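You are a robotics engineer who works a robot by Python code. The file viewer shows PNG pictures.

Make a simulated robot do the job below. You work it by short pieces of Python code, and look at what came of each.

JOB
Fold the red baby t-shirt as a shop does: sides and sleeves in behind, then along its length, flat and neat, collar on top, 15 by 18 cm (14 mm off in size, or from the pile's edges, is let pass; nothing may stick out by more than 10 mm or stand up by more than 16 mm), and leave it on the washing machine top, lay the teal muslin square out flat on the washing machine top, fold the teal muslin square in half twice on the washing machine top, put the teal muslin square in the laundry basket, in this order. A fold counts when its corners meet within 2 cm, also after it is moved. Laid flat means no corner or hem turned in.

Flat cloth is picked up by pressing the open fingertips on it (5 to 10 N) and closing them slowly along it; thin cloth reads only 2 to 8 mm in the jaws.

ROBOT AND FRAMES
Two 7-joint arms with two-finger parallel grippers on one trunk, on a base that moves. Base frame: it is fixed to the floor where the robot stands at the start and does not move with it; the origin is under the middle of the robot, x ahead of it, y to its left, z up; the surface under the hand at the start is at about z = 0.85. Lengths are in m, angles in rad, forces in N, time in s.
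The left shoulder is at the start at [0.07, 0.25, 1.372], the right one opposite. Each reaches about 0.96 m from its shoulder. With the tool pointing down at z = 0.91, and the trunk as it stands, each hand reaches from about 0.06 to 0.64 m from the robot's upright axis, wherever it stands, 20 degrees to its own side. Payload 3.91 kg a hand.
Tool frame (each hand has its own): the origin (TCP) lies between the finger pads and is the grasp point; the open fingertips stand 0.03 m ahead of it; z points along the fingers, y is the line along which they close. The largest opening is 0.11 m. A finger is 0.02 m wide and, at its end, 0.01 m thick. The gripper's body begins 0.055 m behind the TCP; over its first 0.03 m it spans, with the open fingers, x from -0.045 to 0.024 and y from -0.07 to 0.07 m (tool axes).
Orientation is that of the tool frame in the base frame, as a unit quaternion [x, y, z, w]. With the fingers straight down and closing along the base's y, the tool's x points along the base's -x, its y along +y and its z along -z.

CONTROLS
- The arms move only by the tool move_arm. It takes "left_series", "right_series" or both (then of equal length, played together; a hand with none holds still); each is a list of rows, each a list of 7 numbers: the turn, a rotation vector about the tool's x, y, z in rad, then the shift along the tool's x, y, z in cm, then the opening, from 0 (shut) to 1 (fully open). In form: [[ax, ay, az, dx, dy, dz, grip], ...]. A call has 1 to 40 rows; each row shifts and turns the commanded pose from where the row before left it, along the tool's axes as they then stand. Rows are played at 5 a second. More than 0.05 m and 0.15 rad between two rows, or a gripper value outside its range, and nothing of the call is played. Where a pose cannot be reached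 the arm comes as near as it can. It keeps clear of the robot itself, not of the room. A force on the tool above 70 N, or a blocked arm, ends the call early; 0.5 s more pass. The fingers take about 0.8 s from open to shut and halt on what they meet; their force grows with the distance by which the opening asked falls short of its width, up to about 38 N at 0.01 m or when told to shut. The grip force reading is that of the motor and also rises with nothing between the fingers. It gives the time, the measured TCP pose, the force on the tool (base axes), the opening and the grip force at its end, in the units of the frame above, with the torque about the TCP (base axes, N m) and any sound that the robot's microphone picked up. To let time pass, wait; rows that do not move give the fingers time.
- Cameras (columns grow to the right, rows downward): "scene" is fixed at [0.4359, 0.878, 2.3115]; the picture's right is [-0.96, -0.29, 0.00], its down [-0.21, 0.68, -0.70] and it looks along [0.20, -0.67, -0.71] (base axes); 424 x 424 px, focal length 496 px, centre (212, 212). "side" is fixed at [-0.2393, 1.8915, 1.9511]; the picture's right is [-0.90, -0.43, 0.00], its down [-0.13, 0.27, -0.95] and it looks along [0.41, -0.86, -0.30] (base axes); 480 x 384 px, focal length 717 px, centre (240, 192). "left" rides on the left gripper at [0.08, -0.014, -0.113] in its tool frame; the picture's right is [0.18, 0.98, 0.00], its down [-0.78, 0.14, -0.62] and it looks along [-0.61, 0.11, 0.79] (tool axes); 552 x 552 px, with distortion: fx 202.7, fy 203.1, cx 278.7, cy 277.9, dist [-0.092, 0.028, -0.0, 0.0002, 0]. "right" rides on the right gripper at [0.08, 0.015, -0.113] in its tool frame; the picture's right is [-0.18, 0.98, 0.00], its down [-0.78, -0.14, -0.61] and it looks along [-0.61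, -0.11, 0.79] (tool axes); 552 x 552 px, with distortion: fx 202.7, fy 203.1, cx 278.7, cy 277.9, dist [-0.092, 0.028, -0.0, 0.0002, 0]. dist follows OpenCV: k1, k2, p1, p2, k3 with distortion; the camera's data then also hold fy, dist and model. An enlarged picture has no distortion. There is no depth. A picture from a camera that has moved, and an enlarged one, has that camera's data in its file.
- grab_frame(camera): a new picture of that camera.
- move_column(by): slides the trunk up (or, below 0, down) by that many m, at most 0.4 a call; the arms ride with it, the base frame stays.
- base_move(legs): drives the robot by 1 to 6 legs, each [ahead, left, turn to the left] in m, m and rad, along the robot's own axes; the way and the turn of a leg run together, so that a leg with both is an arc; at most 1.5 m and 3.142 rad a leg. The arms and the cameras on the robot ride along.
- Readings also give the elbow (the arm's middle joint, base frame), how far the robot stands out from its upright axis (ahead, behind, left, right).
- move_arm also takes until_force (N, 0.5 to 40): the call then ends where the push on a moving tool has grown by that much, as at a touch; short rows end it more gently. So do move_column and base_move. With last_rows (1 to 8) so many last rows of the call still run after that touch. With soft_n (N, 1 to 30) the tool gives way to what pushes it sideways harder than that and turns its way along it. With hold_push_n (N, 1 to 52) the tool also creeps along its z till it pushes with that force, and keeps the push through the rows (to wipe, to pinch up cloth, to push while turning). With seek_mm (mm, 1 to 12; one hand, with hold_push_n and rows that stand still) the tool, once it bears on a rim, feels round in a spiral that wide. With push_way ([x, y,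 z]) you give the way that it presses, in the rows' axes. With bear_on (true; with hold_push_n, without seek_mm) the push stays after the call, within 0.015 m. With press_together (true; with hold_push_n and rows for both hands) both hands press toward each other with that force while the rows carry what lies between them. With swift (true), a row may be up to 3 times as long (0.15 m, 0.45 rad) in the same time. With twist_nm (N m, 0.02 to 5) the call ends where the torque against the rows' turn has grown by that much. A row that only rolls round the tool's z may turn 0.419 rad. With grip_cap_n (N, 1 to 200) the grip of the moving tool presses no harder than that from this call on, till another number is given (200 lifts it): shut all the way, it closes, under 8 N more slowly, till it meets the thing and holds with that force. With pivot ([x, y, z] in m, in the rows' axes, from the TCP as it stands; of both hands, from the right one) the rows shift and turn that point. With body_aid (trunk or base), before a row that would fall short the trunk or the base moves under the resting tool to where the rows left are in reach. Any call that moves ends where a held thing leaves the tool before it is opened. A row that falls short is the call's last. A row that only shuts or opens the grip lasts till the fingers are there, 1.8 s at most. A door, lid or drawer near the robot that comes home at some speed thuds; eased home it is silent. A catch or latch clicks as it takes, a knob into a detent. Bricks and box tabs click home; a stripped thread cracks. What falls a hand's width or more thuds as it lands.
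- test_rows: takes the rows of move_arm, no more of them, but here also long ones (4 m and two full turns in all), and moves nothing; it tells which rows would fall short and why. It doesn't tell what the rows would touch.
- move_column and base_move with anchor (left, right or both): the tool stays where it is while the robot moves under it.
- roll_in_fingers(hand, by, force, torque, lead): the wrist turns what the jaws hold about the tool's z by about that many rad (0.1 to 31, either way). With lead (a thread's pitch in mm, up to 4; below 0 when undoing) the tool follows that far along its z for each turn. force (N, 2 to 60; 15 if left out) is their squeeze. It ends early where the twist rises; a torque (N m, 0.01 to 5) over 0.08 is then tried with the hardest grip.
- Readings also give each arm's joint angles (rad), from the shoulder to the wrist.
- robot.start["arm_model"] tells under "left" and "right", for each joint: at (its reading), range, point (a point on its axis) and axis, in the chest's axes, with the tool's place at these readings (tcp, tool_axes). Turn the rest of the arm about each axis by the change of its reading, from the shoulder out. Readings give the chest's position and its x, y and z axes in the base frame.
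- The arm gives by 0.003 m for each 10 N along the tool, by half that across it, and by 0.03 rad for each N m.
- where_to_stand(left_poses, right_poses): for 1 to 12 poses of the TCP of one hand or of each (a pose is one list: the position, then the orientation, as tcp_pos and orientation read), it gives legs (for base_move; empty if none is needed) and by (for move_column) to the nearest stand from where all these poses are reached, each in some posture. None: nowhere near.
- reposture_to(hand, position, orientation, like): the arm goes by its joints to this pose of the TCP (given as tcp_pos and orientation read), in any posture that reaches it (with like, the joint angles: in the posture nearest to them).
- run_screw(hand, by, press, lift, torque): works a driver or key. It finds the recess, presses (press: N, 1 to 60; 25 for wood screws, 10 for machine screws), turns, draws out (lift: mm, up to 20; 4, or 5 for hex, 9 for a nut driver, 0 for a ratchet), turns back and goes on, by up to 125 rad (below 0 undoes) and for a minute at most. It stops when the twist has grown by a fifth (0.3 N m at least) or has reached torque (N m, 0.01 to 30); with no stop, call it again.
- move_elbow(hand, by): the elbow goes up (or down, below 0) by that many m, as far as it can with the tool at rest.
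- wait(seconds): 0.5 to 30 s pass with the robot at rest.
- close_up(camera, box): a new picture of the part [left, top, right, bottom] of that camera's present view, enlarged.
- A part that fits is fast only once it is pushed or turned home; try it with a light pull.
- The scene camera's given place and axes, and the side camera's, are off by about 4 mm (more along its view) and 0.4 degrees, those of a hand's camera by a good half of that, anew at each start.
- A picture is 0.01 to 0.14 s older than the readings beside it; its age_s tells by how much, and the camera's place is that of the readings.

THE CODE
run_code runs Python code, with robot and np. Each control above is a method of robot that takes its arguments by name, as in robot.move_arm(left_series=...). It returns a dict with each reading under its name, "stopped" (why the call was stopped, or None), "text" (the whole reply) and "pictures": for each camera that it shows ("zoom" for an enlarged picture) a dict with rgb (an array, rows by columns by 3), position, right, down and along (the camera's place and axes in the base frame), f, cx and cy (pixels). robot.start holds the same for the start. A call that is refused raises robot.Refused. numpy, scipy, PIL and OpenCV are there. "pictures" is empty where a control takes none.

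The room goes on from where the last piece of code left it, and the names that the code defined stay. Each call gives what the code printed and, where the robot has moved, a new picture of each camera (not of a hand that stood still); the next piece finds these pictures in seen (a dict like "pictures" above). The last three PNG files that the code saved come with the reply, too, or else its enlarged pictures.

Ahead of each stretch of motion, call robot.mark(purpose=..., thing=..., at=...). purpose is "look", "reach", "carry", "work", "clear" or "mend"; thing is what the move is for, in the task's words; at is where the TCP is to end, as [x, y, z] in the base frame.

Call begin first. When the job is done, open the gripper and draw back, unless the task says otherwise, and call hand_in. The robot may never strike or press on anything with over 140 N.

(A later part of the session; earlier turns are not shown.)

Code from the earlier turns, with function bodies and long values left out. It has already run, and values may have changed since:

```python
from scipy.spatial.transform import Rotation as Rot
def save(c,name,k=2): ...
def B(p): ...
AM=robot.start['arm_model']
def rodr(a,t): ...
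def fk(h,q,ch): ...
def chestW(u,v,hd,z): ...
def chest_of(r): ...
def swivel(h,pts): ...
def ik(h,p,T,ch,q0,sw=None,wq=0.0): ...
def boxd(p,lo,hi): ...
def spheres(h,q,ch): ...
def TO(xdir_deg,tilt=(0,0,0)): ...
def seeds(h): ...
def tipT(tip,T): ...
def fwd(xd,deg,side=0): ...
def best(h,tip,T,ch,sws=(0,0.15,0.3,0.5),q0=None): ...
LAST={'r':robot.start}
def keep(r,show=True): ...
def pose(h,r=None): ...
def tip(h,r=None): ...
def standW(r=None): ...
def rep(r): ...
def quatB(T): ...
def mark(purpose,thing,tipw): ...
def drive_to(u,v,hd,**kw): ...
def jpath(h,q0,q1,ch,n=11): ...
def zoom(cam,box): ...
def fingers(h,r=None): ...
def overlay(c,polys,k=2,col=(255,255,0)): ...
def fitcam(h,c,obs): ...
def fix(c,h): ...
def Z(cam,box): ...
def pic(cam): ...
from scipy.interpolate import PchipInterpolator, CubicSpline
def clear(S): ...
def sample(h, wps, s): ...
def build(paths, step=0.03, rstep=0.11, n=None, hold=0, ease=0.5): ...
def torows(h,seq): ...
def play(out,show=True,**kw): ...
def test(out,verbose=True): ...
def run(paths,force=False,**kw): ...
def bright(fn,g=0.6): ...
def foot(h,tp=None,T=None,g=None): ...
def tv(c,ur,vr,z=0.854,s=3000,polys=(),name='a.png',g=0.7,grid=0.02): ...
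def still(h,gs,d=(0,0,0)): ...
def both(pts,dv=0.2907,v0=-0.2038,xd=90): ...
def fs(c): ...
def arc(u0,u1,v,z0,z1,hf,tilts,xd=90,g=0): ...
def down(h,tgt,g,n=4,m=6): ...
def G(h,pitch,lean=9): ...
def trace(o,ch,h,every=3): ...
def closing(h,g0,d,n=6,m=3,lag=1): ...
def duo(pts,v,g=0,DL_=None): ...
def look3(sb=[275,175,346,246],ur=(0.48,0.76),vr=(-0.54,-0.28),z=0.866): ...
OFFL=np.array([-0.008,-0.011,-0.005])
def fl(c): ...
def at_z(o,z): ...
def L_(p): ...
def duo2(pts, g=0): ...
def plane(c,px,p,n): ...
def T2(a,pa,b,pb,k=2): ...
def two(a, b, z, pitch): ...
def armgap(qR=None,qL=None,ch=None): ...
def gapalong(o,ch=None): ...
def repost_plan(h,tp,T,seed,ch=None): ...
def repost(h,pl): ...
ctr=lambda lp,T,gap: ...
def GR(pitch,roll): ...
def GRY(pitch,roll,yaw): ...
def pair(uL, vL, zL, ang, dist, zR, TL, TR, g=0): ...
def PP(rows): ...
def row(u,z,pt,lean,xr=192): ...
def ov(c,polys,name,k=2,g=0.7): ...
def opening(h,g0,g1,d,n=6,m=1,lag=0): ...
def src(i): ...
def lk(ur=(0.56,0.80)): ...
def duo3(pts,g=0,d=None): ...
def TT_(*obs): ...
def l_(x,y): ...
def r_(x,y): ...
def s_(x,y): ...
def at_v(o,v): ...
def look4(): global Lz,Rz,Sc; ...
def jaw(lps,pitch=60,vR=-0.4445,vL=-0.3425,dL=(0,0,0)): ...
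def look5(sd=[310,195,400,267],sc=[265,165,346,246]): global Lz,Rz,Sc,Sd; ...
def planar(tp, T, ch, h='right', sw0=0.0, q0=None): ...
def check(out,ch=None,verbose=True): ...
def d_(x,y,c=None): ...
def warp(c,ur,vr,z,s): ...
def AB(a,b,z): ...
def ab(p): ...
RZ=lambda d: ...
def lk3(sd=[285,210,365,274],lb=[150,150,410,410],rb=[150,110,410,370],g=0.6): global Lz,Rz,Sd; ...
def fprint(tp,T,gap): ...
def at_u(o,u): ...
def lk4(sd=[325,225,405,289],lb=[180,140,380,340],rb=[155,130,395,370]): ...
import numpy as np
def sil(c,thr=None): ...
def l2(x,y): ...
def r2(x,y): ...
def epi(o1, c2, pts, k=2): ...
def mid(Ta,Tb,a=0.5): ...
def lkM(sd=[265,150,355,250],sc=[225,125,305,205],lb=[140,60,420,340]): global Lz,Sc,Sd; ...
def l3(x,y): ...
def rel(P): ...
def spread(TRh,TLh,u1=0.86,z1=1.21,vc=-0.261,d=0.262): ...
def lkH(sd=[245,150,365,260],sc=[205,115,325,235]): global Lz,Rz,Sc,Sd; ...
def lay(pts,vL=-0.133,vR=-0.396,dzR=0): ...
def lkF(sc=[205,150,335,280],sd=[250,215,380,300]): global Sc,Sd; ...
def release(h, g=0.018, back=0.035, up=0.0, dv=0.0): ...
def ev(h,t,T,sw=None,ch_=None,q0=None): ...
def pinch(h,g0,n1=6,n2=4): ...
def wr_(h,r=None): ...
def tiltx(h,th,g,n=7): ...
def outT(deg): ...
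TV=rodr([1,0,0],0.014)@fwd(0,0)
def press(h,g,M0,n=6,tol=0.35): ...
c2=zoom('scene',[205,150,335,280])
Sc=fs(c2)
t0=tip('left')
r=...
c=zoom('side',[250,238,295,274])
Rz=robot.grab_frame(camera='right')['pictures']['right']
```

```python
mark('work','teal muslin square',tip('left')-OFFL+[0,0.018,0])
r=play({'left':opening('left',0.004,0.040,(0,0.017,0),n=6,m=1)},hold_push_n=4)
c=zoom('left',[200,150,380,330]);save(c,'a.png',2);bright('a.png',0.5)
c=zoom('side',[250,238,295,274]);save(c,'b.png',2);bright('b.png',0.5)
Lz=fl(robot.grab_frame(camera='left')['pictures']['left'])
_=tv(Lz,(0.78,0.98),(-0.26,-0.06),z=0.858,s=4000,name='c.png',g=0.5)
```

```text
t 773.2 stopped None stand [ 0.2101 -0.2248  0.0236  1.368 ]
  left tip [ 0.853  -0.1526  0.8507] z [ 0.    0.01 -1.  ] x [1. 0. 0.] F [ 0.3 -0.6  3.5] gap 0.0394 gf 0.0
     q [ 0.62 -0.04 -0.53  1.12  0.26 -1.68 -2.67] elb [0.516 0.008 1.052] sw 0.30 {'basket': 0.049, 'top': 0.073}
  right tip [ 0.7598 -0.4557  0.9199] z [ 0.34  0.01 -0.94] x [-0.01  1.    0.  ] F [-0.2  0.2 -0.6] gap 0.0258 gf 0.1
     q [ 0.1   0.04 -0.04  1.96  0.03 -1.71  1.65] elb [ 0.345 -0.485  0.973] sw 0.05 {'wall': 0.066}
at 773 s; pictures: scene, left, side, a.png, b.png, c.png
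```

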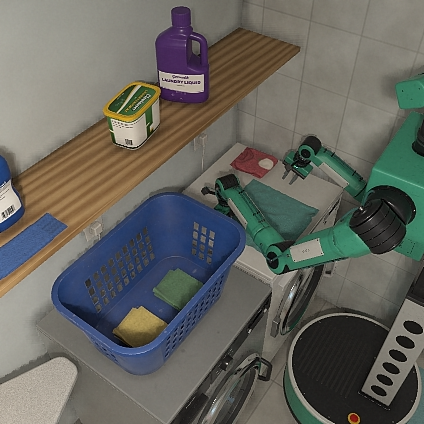

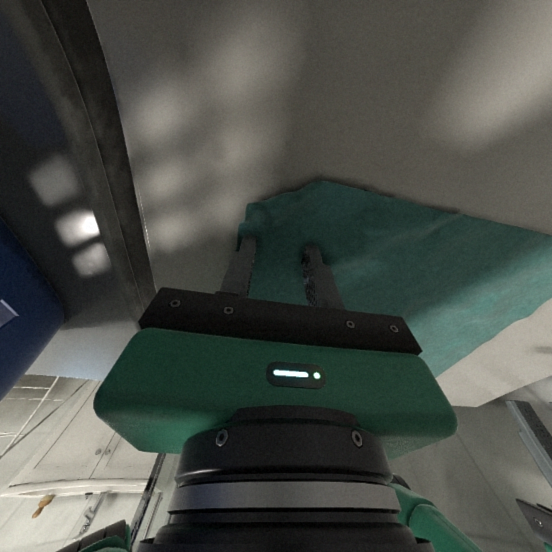

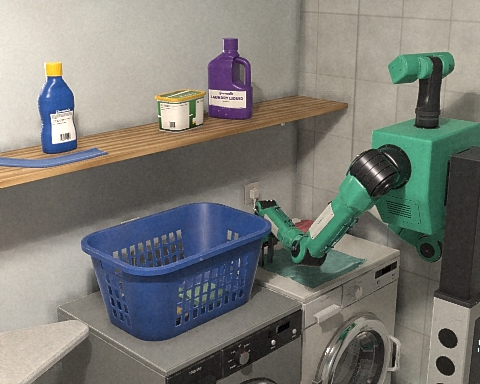

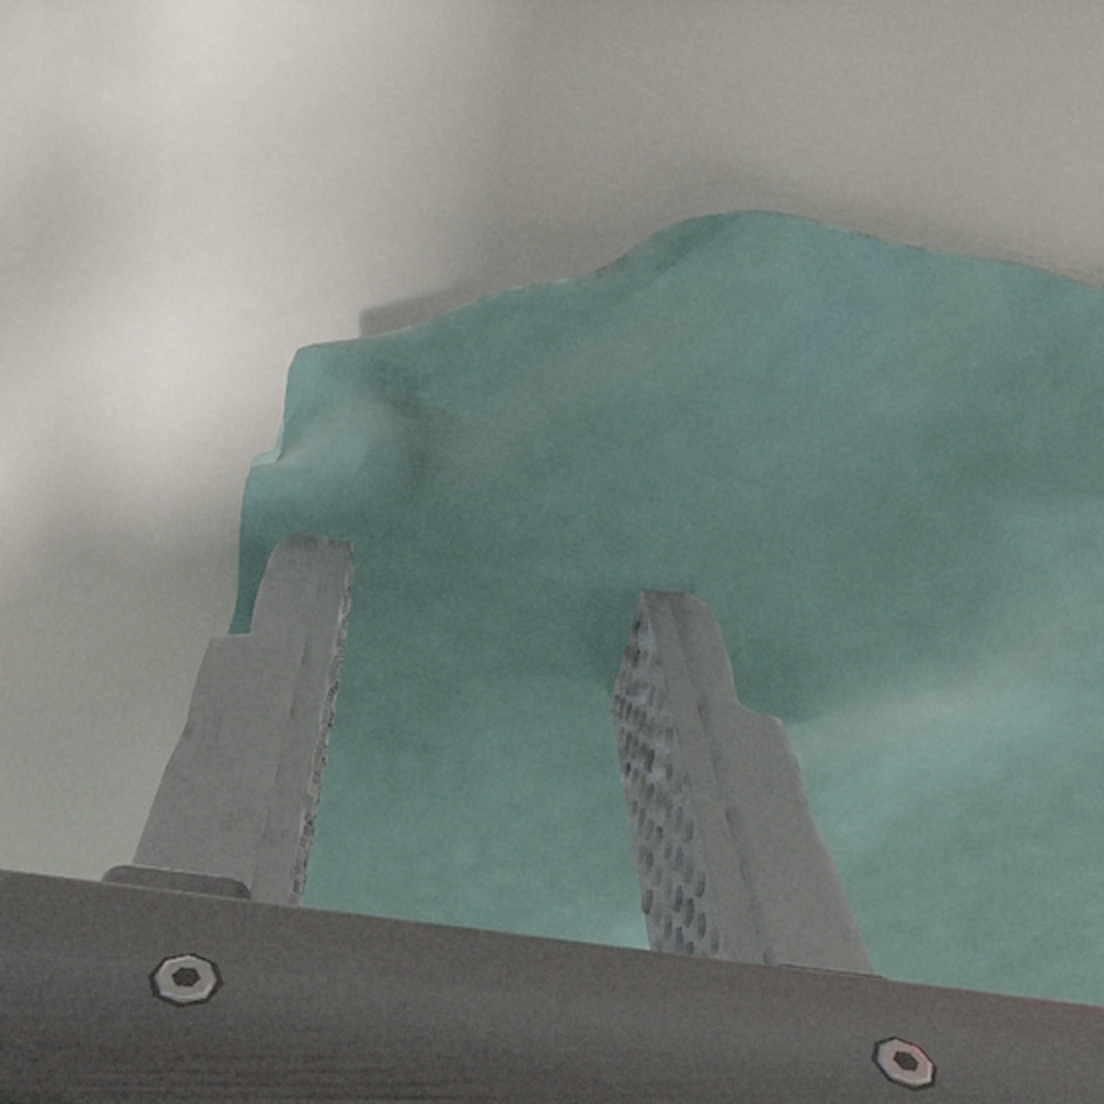

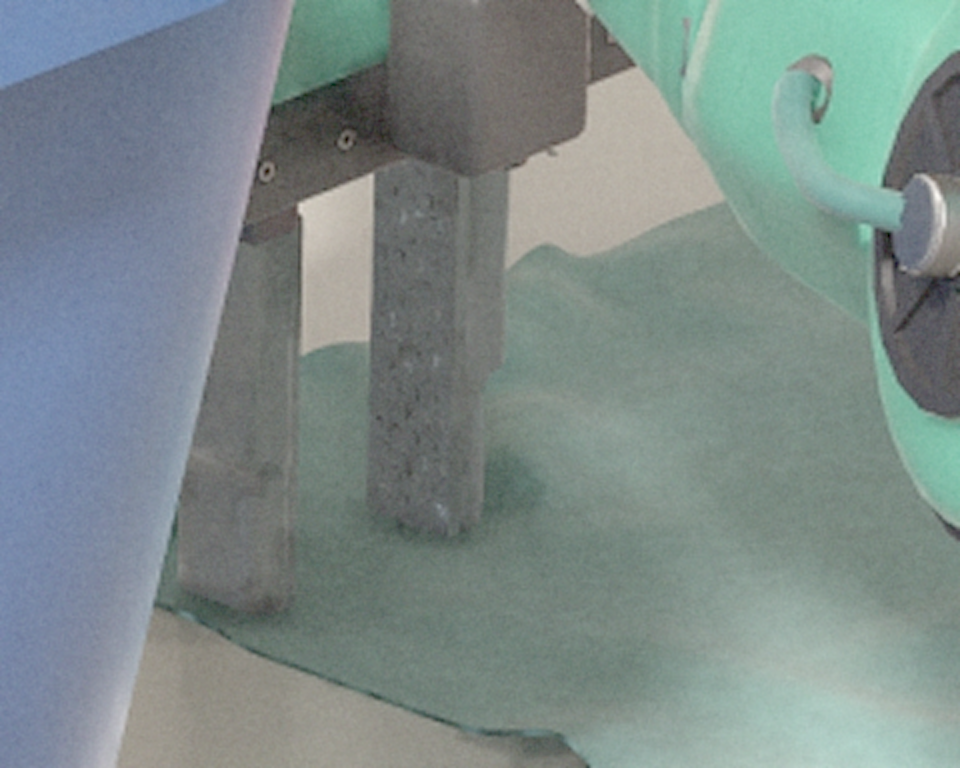

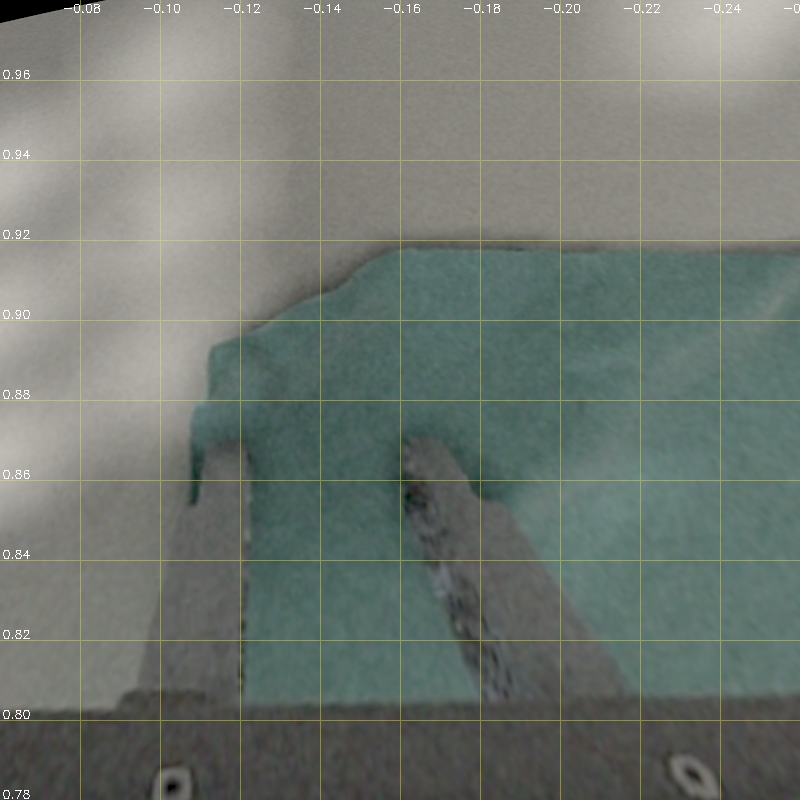

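```python
TS=fwd(105,0);PS=np.array([0.890,-0.119,0.857]);t0=tip('left')
PIN=np.array([0.80,-0.345,0.857])
wl=[(t0+[0,0,0.012],TV,0.04),(L_((0.872,-0.132,0.885)),fwd(35,2),0.034),(L_((0.886,-0.122,0.885)),fwd(85,1),0.028),(L_(PS+[0,0,0.020]),TS,0.027)]
wr=[((0.763,-0.45,0.918),fwd(90,19),0.022),((0.78,-0.41,0.905),fwd(90,13),0.012),((0.796,-0.36,0.88),fwd(90,5),0),(PIN+[0,0,0.008],fwd(90,2),0)]
mark('mend','teal muslin square',PS)
r=run({'left':wl,'right':wr},step=0.02,rstep=0.115,hold=1)
if r:
    r=run({'right':[(PIN+[0,0,-0.005],fwd(90,2),0)]},step=0.005,until_force=3.5)
    c=zoom('left',[210,170,350,310]);save(c,'a.png',2);bright('a.png',0.5)
    Lz=fl(robot.grab_frame(camera='left')['pictures']['left'])
    _=tv(Lz,(0.83,0.95),(-0.19,-0.07),z=0.860,s=7000,name='c.png',g=0.5,polys=fprint(PS,TS,0.027),grid=0.01)
```

```text
chk left 21 err 0.0000 marg [1.75 0.16 2.04 1.   2.6  0.28 0.33] end sw -0.16 {'basket': 0.046}
 chk right 21 err 0.0000 marg [1.28 0.28 2.41 0.59 2.79 0.19 1.24] end sw -0.07 {'wall': 0.068}
t 777.8 stopped None stand [ 0.2101 -0.2248  0.0236  1.3679]
  left tip [ 0.8816 -0.1288  0.8697] z [ 0.  0. -1.] x [-0.26  0.97  0.  ] F [-0.1 -0.   0.3] gap 0.0275 gf 0.0
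     q [ 0.61 -0.24 -0.1   1.07 -0.13 -1.7  -1.13] elb [ 0.514 -0.061  1.062] sw -0.14 {'basket': 0.062}
  right tip [ 0.8004 -0.3444  0.8648] z [ 0.04 -0.   -1.  ] x [ 0.  1. -0.] F [-0.3  0.5  0. ] gap 0.0 gf 29.7
     q [ 0.34 -0.12 -0.16  1.5  -0.07 -1.82  1.77] elb [ 0.435 -0.416  1.001] sw -0.07 {'wall': 0.08}
 chk right 4 err 0.0000 marg [1.49 0.28 2.41 1.03 2.79 0.2  1.24] end sw -0.07 {}
t 779.1 stopped stopped in row 4 (right hand): the force on the tool changed by as much as was asked; the commanded pose now lies on the row's line, as far along as the tool got stand [ 0.2101 -0.2248  0.0236  1.3679]
  left tip [ 0.8818 -0.1287  0.8697] z [ 0.  0. -1.] x [-0.26  0.97  0.  ] F [0.1 0.1 0.1] gap 0.0275 gf 0.0
     q [ 0.61 -0.24 -0.1   1.07 -0.13 -1.7  -1.13] elb [ 0.514 -0.061  1.062] sw -0.14 {'basket': 0.062}
  right tip [ 0.7999 -0.3454  0.8574] z [ 0.03  0.01 -1.  ] x [-0.    1.    0.01] F [-0.3  0.3  0.4] gap 0.0 gf 29.1
     q [ 0.34 -0.12 -0.15  1.49 -0.07 -1.8   1.76] elb [ 0.433 -0.417  1.   ] sw -0.07 {'wall': 0.08, 'top': 0.078}
at 779 s; pictures: scene, right, left, side, a.png, c.png
```

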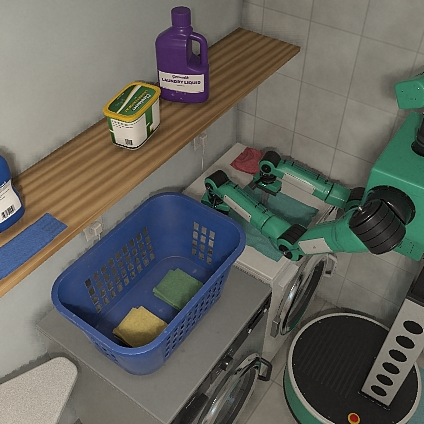

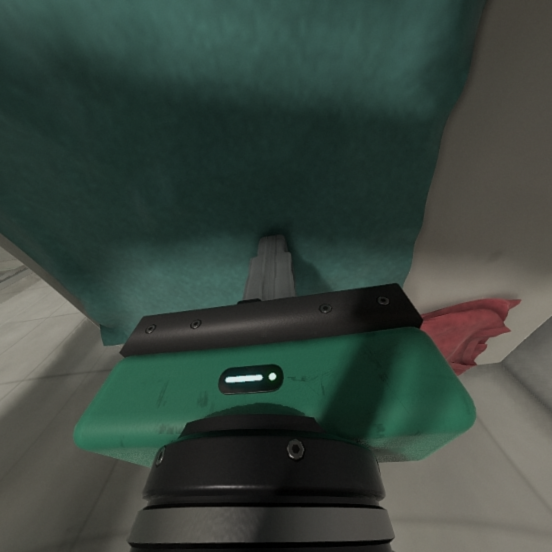

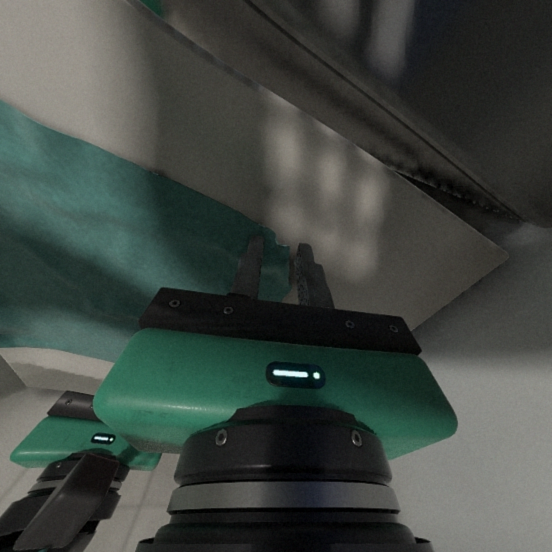

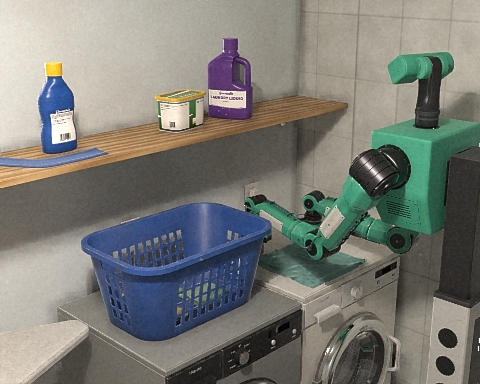

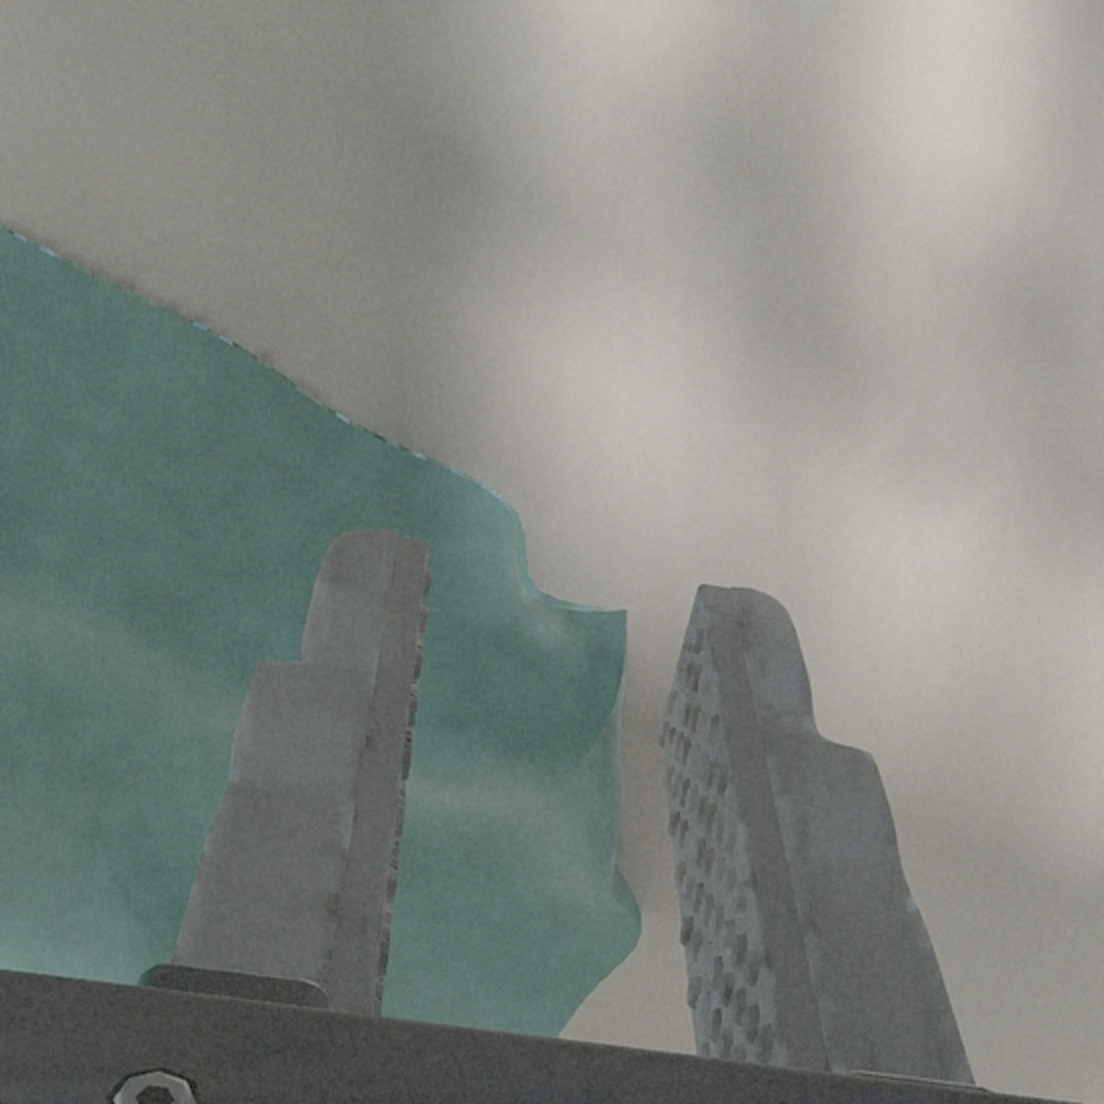

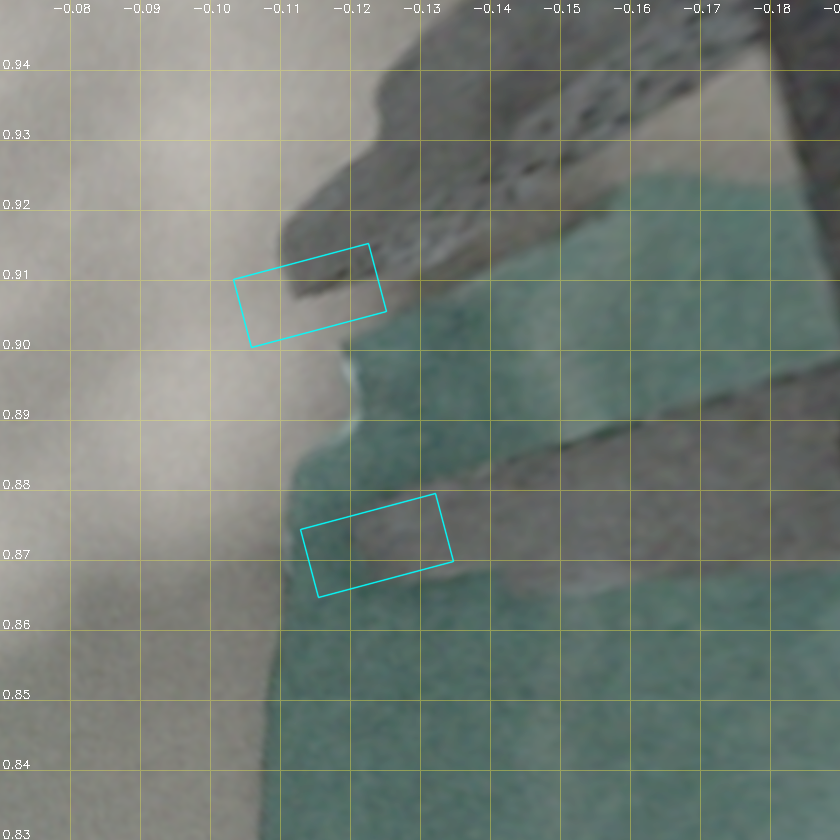

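```python
def rot2(a): a=np.radians(a);return np.array([[np.cos(a),-np.sin(a)],[np.sin(a),np.cos(a)]])
c0=np.array([0.753,-0.27]);rL=np.array([0.095,0.089]);rR=-rL
path=[(15,(0.763,-0.265)),(30,(0.772,-0.259)),(47,(0.775,-0.255)),(62,(0.765,-0.255)),(75,(0.746,-0.256)),(85,(0.724,-0.26)),(92.3,(0.704,-0.266))]
xL0,xR0=80,70
def sim(h,W_,ch=None,q=None,every=4):
    ch=ch or chest_of(LAST['r']);q=np.array(LAST['r'][h+'_joint angles']) if q is None else q
    t0,T0=tip(h),pose(h)[1];rg=np.array(AM[h]['range'])
    for t1,T1,_ in W_:
        t1=np.array(t1,float);n=int(max(np.linalg.norm(t1-t0)/0.02,Rot.from_matrix(T0.T@T1).magnitude()/0.1,1))+1;w={};mg=np.ones(7)*9;em=0
        for a in np.linspace(0,1,n+1)[1:]:
            T=mid(T0,T1,a);q,e=ik(h,tipT(t0+(t1-t0)*a,T),T,ch,q,wq=0.002);em=max(em,e);mg=np.minimum(mg,np.minimum(q-rg[:,0],rg[:,1]-q))
            for k,v in clear(spheres(h,q,ch)).items(): w[k]=min(w.get(k,9),v)
        print(h,t1.round(3),'e%.4f'%em,q.round(2),'mg %.2f@%d'%(mg.min(),mg.argmin()),'sw %.2f'%swivel(h,fk(h,q,ch)[2]),{k:round(v,3) for k,v in w.items() if v<0.06})
        t0,T0=t1,T1
    return q
def rotpath(path,rL,rR,xL0,xR0,pL,pR,zL=0.8508,zR=0.857):
    wl=[];wr=[]
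    for ph,c in path:
        a=ph/path[-1][0]
        pl=np.array(c)+rot2(ph)@rL;pr=np.array(c)+rot2(ph)@rR
        l=L_((*pl,0));l[2]=zL
        wl.append((l,fwd(xL0+ph,pL[0]+(pL[1]-pL[0])*a),0));wr.append((np.array((*pr,zR)),fwd(xR0+ph,pR[0]+(pR[1]-pR[0])*a),0))
    return wl,wr
wl,wr=rotpath([(0,c0)]+path,rL,rR,xL0,xR0,(2,6),(7,2))
sim('left',wl);sim('right',wr)
```

```text
left [ 0.84  -0.192  0.851] e0.0000 [ 0.52 -0.26 -0.27  1.13 -0.09 -1.67 -1.42] mg 0.15@1 sw -0.09 {}
left [ 0.824 -0.165  0.851] e0.0000 [ 0.44 -0.26 -0.21  1.25 -0.15 -1.7  -1.23] mg 0.15@1 sw -0.15 {}
left [ 0.802 -0.145  0.851] e0.0000 [ 0.36 -0.27 -0.15  1.37 -0.21 -1.72 -1.05] mg 0.13@1 sw -0.23 {}
left [ 0.767 -0.136  0.851] e0.0000 [ 0.25 -0.32 -0.1   1.52 -0.3  -1.73 -0.83] mg 0.08@1 sw -0.33 {}
left [ 0.723 -0.14   0.851] e0.0000 [ 0.12 -0.39 -0.09  1.65 -0.39 -1.72 -0.64] mg 0.01@1 sw -0.45 {}
left [ 0.677 -0.152  0.851] e0.0000 [-0.01 -0.39 -0.17  1.77 -0.4  -1.72 -0.39] mg 0.01@1 sw -0.48 {}
left [ 0.636 -0.169  0.851] e0.0000 [-0.12 -0.39 -0.25  1.85 -0.43 -1.71 -0.17] mg 0.01@1 sw -0.52 {}
left [ 0.603 -0.186  0.851] e0.0000 [-0.21 -0.39 -0.32  1.91 -0.46 -1.69 -0.01] mg 0.01@1 sw -0.57 {}
right [ 0.658 -0.359  0.857] e0.0000 [-0.07 -0.18 -0.15  1.95 -0.21 -1.78  2.01] mg 0.19@5 sw -0.24 {}
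right [ 0.694 -0.376  0.857] e0.0000 [ 0.04 -0.08 -0.16  1.86 -0.1  -1.81  1.81] mg 0.20@5 sw -0.09 {}
right [ 0.734 -0.384  0.857] e0.0000 [ 0.15 -0.01 -0.19  1.75  0.   -1.81  1.61] mg 0.20@5 sw 0.02 {}
right [ 0.775 -0.385  0.857] e0.0000 [ 0.27  0.05 -0.24  1.61  0.1  -1.79  1.38] mg 0.20@5 sw 0.13 {}
right [ 0.799 -0.381  0.857] e0.0000 [ 0.35  0.09 -0.31  1.52  0.17 -1.77  1.17] mg 0.22@5 sw 0.22 {'wall': 0.053}
right [ 0.807 -0.371  0.857] e0.0000 [ 0.4   0.11 -0.37  1.48  0.23 -1.76  1.  ] mg 0.24@5 sw 0.28 {'wall': 0.045}
right [ 0.804 -0.362  0.857] e0.0000 [ 0.41  0.13 -0.42  1.48  0.27 -1.76  0.87] mg 0.24@5 sw 0.32 {'wall': 0.039}
right [ 0.797 -0.357  0.857] e0.0000 [ 0.41  0.15 -0.45  1.49  0.3  -1.77  0.78] mg 0.24@5 sw 0.35 {'wall': 0.032}
at 779 s; pictures: none, as the robot has not moved
```

```python
xL0,xR0=35,58
wl,wr=rotpath([(0,c0)]+path,rL,rR,xL0,xR0,(2,6),(7,2))
sim('left',wl);sim('right',wr)
```

```text
left [ 0.84  -0.192  0.851] e0.0000 [ 0.56 -0.15 -0.44  1.13  0.09 -1.67 -2.09] mg 0.17@1 sw 0.12 {}
left [ 0.824 -0.165  0.851] e0.0000 [ 0.48 -0.14 -0.38  1.25  0.03 -1.7  -1.89] mg 0.25@1 sw 0.06 {}
left [ 0.802 -0.145  0.851] e0.0000 [ 0.39 -0.15 -0.31  1.37 -0.03 -1.73 -1.69] mg 0.25@1 sw -0.02 {}
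left [ 0.767 -0.136  0.851] e0.0000 [ 0.28 -0.18 -0.26  1.52 -0.12 -1.76 -1.47] mg 0.22@1 sw -0.12 {}
left [ 0.723 -0.14   0.851] e0.0000 [ 0.15 -0.24 -0.23  1.65 -0.22 -1.77 -1.26] mg 0.16@1 sw -0.23 {}
left [ 0.677 -0.152  0.851] e0.0000 [ 0.01 -0.3  -0.24  1.77 -0.32 -1.75 -1.08] mg 0.10@1 sw -0.36 {}
left [ 0.636 -0.169  0.851] e0.0000 [-0.11 -0.36 -0.27  1.85 -0.4  -1.72 -0.93] mg 0.04@1 sw -0.48 {}
left [ 0.603 -0.186  0.851] e0.0000 [-0.21 -0.39 -0.32  1.91 -0.46 -1.69 -0.79] mg 0.01@1 sw -0.57 {}
right [ 0.658 -0.359  0.857] e0.0000 [-0.07 -0.24 -0.1   1.95 -0.26 -1.76  2.16] mg 0.16@1 sw -0.31 {}
right [ 0.694 -0.376  0.857] e0.0000 [ 0.03 -0.14 -0.11  1.86 -0.15 -1.8   1.96] mg 0.20@1 sw -0.17 {}
right [ 0.734 -0.384  0.857] e0.0000 [ 0.14 -0.06 -0.14  1.75 -0.06 -1.81  1.76] mg 0.20@5 sw -0.05 {}
right [ 0.775 -0.385  0.857] e0.0000 [ 0.26  0.   -0.19  1.61  0.04 -1.79  1.53] mg 0.20@5 sw 0.06 {}
right [ 0.799 -0.381  0.857] e0.0000 [ 0.34  0.05 -0.25  1.52  0.11 -1.78  1.33] mg 0.22@5 sw 0.15 {}
right [ 0.807 -0.371  0.857] e0.0000 [ 0.38  0.07 -0.32  1.48  0.17 -1.77  1.16] mg 0.23@5 sw 0.21 {}
right [ 0.804 -0.362  0.857] e0.0000 [ 0.4   0.09 -0.36  1.48  0.21 -1.77  1.03] mg 0.23@5 sw 0.25 {'wall': 0.054}
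right [ 0.797 -0.357  0.857] e0.0000 [ 0.39  0.11 -0.4   1.49  0.24 -1.78  0.94] mg 0.23@5 sw 0.28 {'wall': 0.047}
at 779 s; pictures: none, as the robot has not moved
```

```python
xL0,xR0=5,58
rL=np.array([0.092,0.092]);rR=-rL
wl,wr=rotpath([(0,c0)]+path,rL,rR,xL0,xR0,(2,5),(6,2))
sim('left',wl);
```

```text
left [ 0.837 -0.189  0.851] e0.0000 [ 0.58 -0.08 -0.56  1.15  0.22 -1.66 -2.53] mg 0.17@1 sw 0.26 {}
left [ 0.82  -0.163  0.851] e0.0000 [ 0.5  -0.06 -0.49  1.27  0.16 -1.7  -2.33] mg 0.30@5 sw 0.20 {}
left [ 0.798 -0.144  0.851] e0.0000 [ 0.41 -0.06 -0.42  1.39  0.09 -1.74 -2.12] mg 0.27@5 sw 0.13 {}
left [ 0.762 -0.136  0.851] e0.0000 [ 0.3  -0.09 -0.36  1.52  0.   -1.78 -1.89] mg 0.23@5 sw 0.03 {}
left [ 0.719 -0.142  0.851] e0.0000 [ 0.17 -0.14 -0.34  1.66 -0.1  -1.8  -1.67] mg 0.21@5 sw -0.09 {}
left [ 0.673 -0.154  0.851] e0.0000 [ 0.04 -0.2  -0.34  1.77 -0.2  -1.8  -1.48] mg 0.20@1 sw -0.21 {}
left [ 0.632 -0.171  0.851] e0.0000 [-0.07 -0.25 -0.36  1.85 -0.29 -1.78 -1.33] mg 0.15@1 sw -0.33 {}
left [ 0.6   -0.189  0.851] e0.0000 [-0.16 -0.29 -0.4   1.9  -0.37 -1.76 -1.2 ] mg 0.11@1 sw -0.43 {}
at 779 s; pictures: none, as the robot has not moved
```

```python
l0,TL0,_=wl[0];r0,TR0,_=wr[0];tl=tip('left');tr=tip('right')
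mark('mend','teal muslin square',l0-OFFL)
r=run({'left':[(tl+[-0.003,-0.004,0.008],fwd(95,0),0.022),((0.86,-0.16,0.88),fwd(50,1),0.008),(l0+[0.002,0.003,0.018],fwd(12,2),0),(l0+[0,0,0.006],TL0,0)],
       'right':[(tr+[-0.004,0,0.014],fwd(88,4),0),((0.73,-0.354,0.882),fwd(75,8),0),(r0+[0.006,0,0.016],fwd(60,7),0),(r0+[0,0,0.006],TR0,0)]},step=0.025,rstep=0.115)
if r:
    r=play({h:still(h,[0]*6) for h in ('left','right')},hold_push_n=6)
```

```text
chk left 19 err 0.0000 marg [1.74 0.17 2.   1.02 2.64 0.27 0.47] end sw 0.27 {'basket': 0.062}
 chk right 19 err 0.0000 marg [1.1  0.16 2.41 0.55 2.61 0.18 0.85] end sw -0.31 {}
t 783.9 stopped None stand [ 0.2101 -0.2248  0.0236  1.368 ]
  left tip [ 0.8358 -0.1893  0.8557] z [ 0.03 -0.   -1.  ] x [1.   0.09 0.03] F [ 0.1  0.3 -0.1] gap 0.0 gf 29.8
     q [ 0.58 -0.08 -0.57  1.18  0.23 -1.68 -2.52] elb [ 0.505 -0.006  1.045] sw 0.27 {'basket': 0.074, 'top': 0.077}
  right tip [ 0.6609 -0.3615  0.8636] z [ 0.1  -0.01 -0.99] x [0.53 0.85 0.05] F [-0.2  0.5 -0.4] gap 0.0 gf 29.3
     q [-0.05 -0.18 -0.14  1.95 -0.22 -1.82  2.21] elb [ 0.283 -0.395  0.975] sw -0.24 {'wall': 0.08, 'top': 0.08}
t 785.3 stopped None stand [ 0.2101 -0.2248  0.0236  1.368 ]
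  left tip [ 0.8359 -0.1897  0.8509] z [ 0.03 -0.   -1.  ] x [1.   0.09 0.03] F [-1.6  0.3  6.3] gap 0.0 gf 30.1
     q [ 0.58 -0.08 -0.57  1.16  0.23 -1.66 -2.52] elb [ 0.506 -0.007  1.045] sw 0.27 {'basket': 0.075, 'top': 0.072}
  right tip [ 0.6613 -0.3618  0.8576] z [ 0.1  -0.01 -1.  ] x [0.53 0.85 0.05] F [-1.3  0.6  7.2] gap 0.0 gf 29.3
     q [-0.05 -0.18 -0.14  1.93 -0.22 -1.8   2.21] elb [ 0.283 -0.395  0.975] sw -0.24 {'wall': 0.08, 'top': 0.075}
at 785 s; pictures: scene, right, left, side
```

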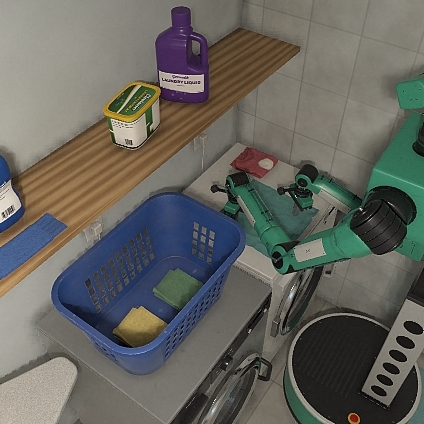

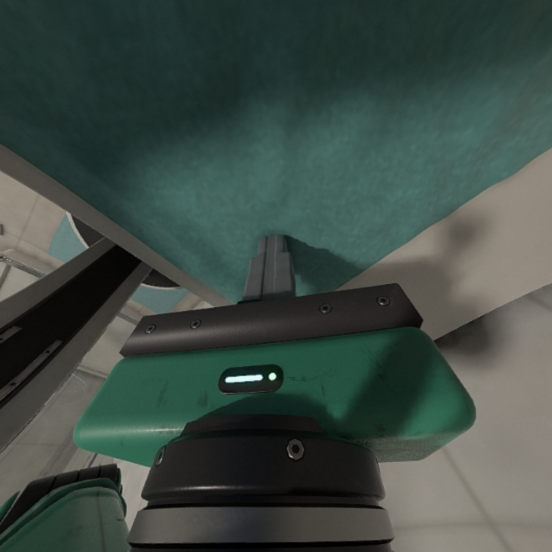

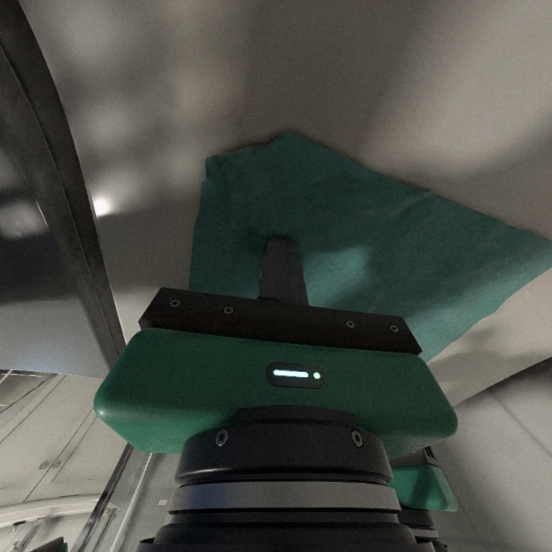

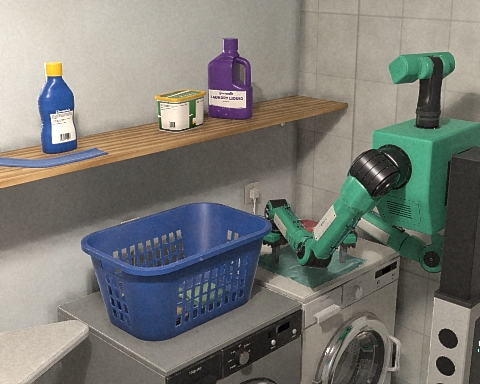

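```python
PH=np.array([0]+[p[0] for p in path]);CC=np.array([c0]+[p[1] for p in path]);cf=PchipInterpolator(PH,CC)
def seg(ph0,ph1,n):
    zL=tip('left')[2]-0.0005;zR=tip('right')[2]-0.0005;wl=[];wr=[]
    for ph in np.linspace(ph0,ph1,n+1)[1:]:
        a=ph/92.3;c=cf(ph);l=L_((*(c+rot2(ph)@rL),0));l[2]=zL
        wl.append((l,fwd(xL0+ph,2+3*a),0));wr.append((np.array((*(c+rot2(ph)@rR),zR)),fwd(xR0+ph,6-4*a),0))
    return {'left':wl,'right':wr}
s=seg(0,47,6);mark('mend','teal muslin square',s['left'][-1][0]-OFFL)
r=run(s,step=0.010,rstep=0.06,hold_push_n=6)
lkF(sc=[195,140,345,290])
```

```text
chk left 17 err 0.0000 marg [1.46 0.32 2.   1.   2.64 0.24 0.5 ] end sw 0.05 {'top': 0.068}
 chk right 17 err 0.0000 marg [1.12 0.23 2.33 0.6  2.66 0.19 0.81] end sw 0.12 {}
t 789.1 stopped None stand [ 0.2101 -0.2248  0.0236  1.3679]
  left tip [ 0.764  -0.1361  0.8513] z [ 0.07  0.   -1.  ] x [0.62 0.78 0.05] F [1.7 0.5 8.2] gap 0.0 gf 29.8
     q [ 0.31 -0.06 -0.4   1.53  0.04 -1.77 -1.86] elb [0.411 0.001 0.994] sw 0.08 {'top': 0.07}
  right tip [ 0.7794 -0.3855  0.8573] z [ 0.07  0.01 -1.  ] x [-0.26  0.97 -0.01] F [-1.4  1.2  4.9] gap 0.0 gf 28.8
     q [ 0.28  0.03 -0.22  1.6   0.08 -1.8   1.56] elb [ 0.413 -0.475  0.989] sw 0.10 {'wall': 0.076, 'top': 0.076}
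at 789 s; pictures: scene, right, left, side, a.png, b.png, c.png
```

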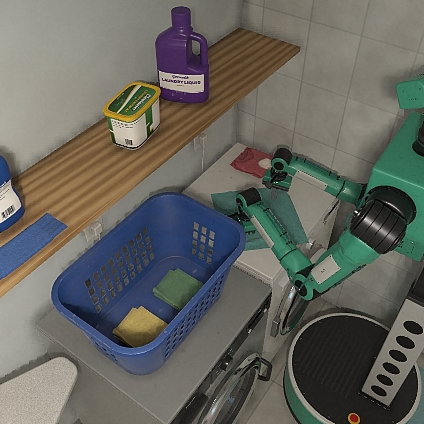

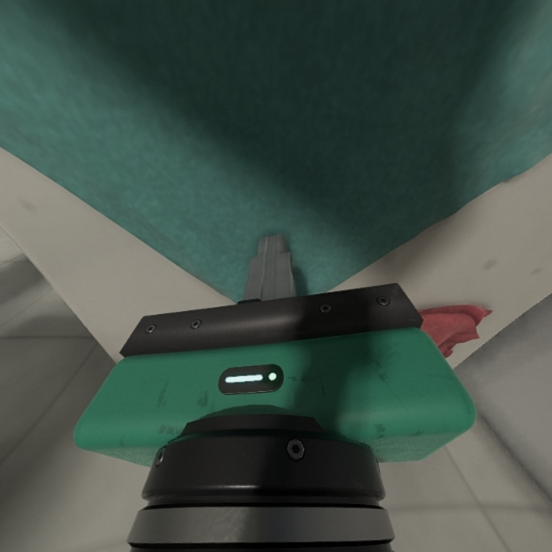

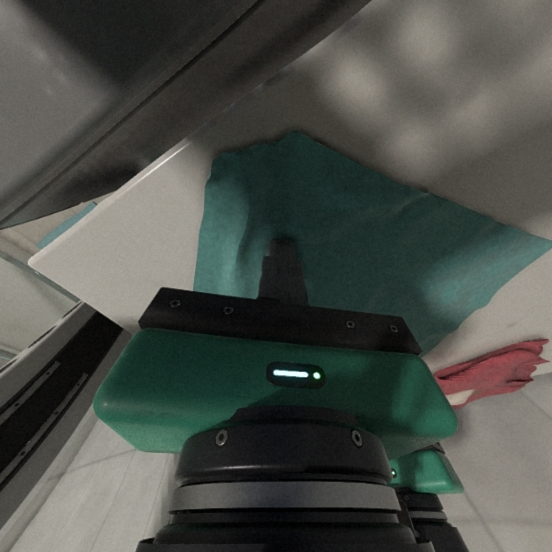

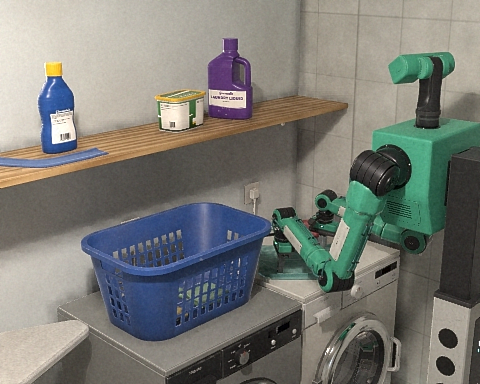

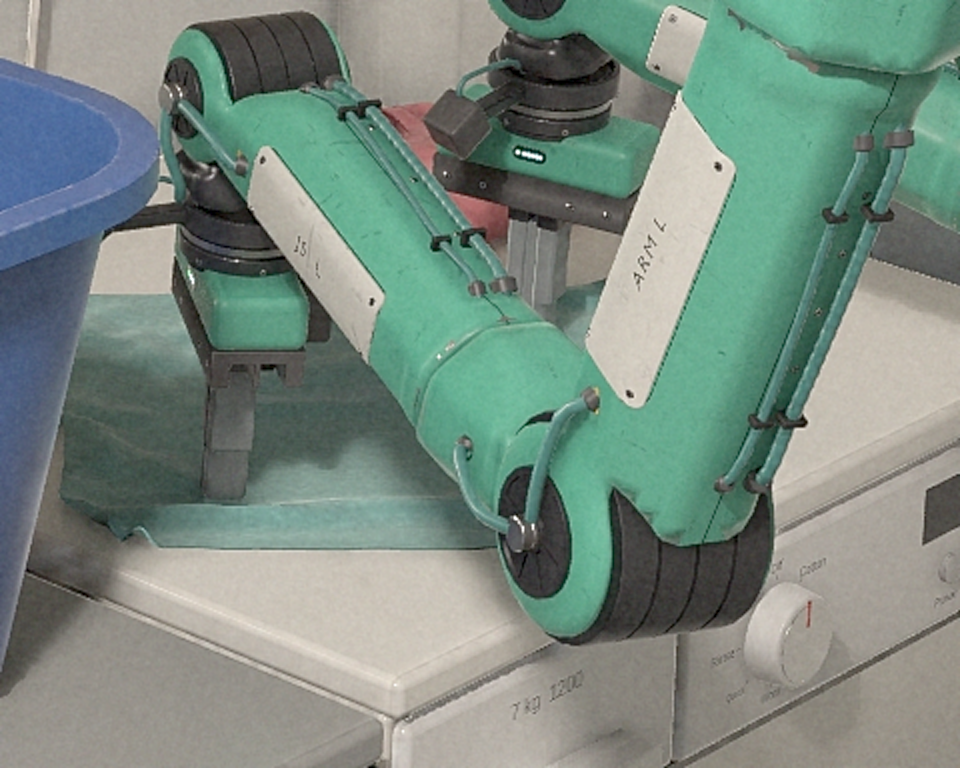

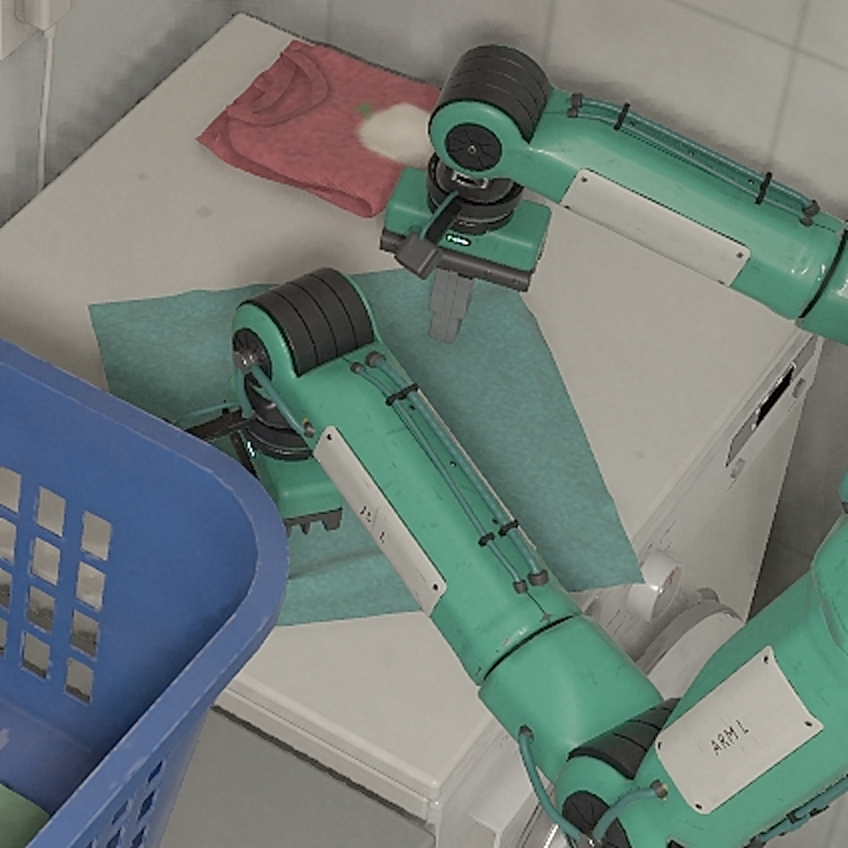

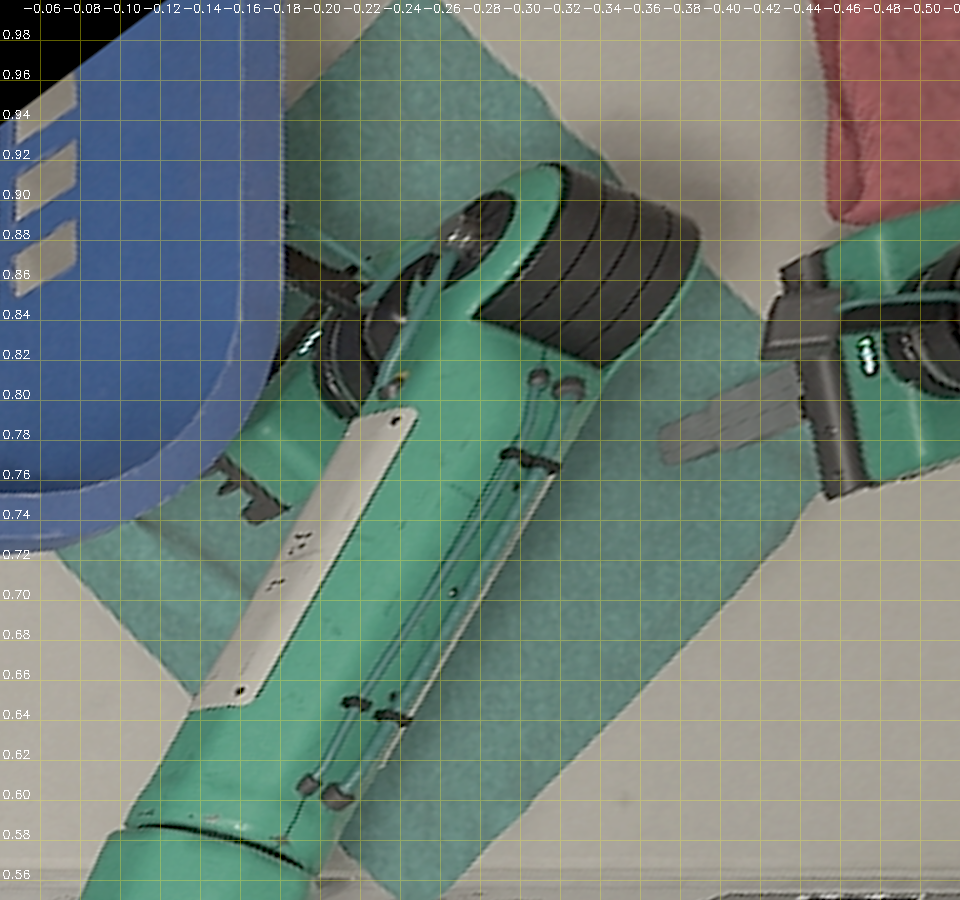

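```python
c=zoom('side',[256,276,280,295]);save(c,'a.png',2);bright('a.png',0.5)
c=zoom('left',[185,115,305,235]);save(c,'b.png',2);bright('b.png',0.5)
```

```text
at 789 s; pictures: a.png, b.png
```

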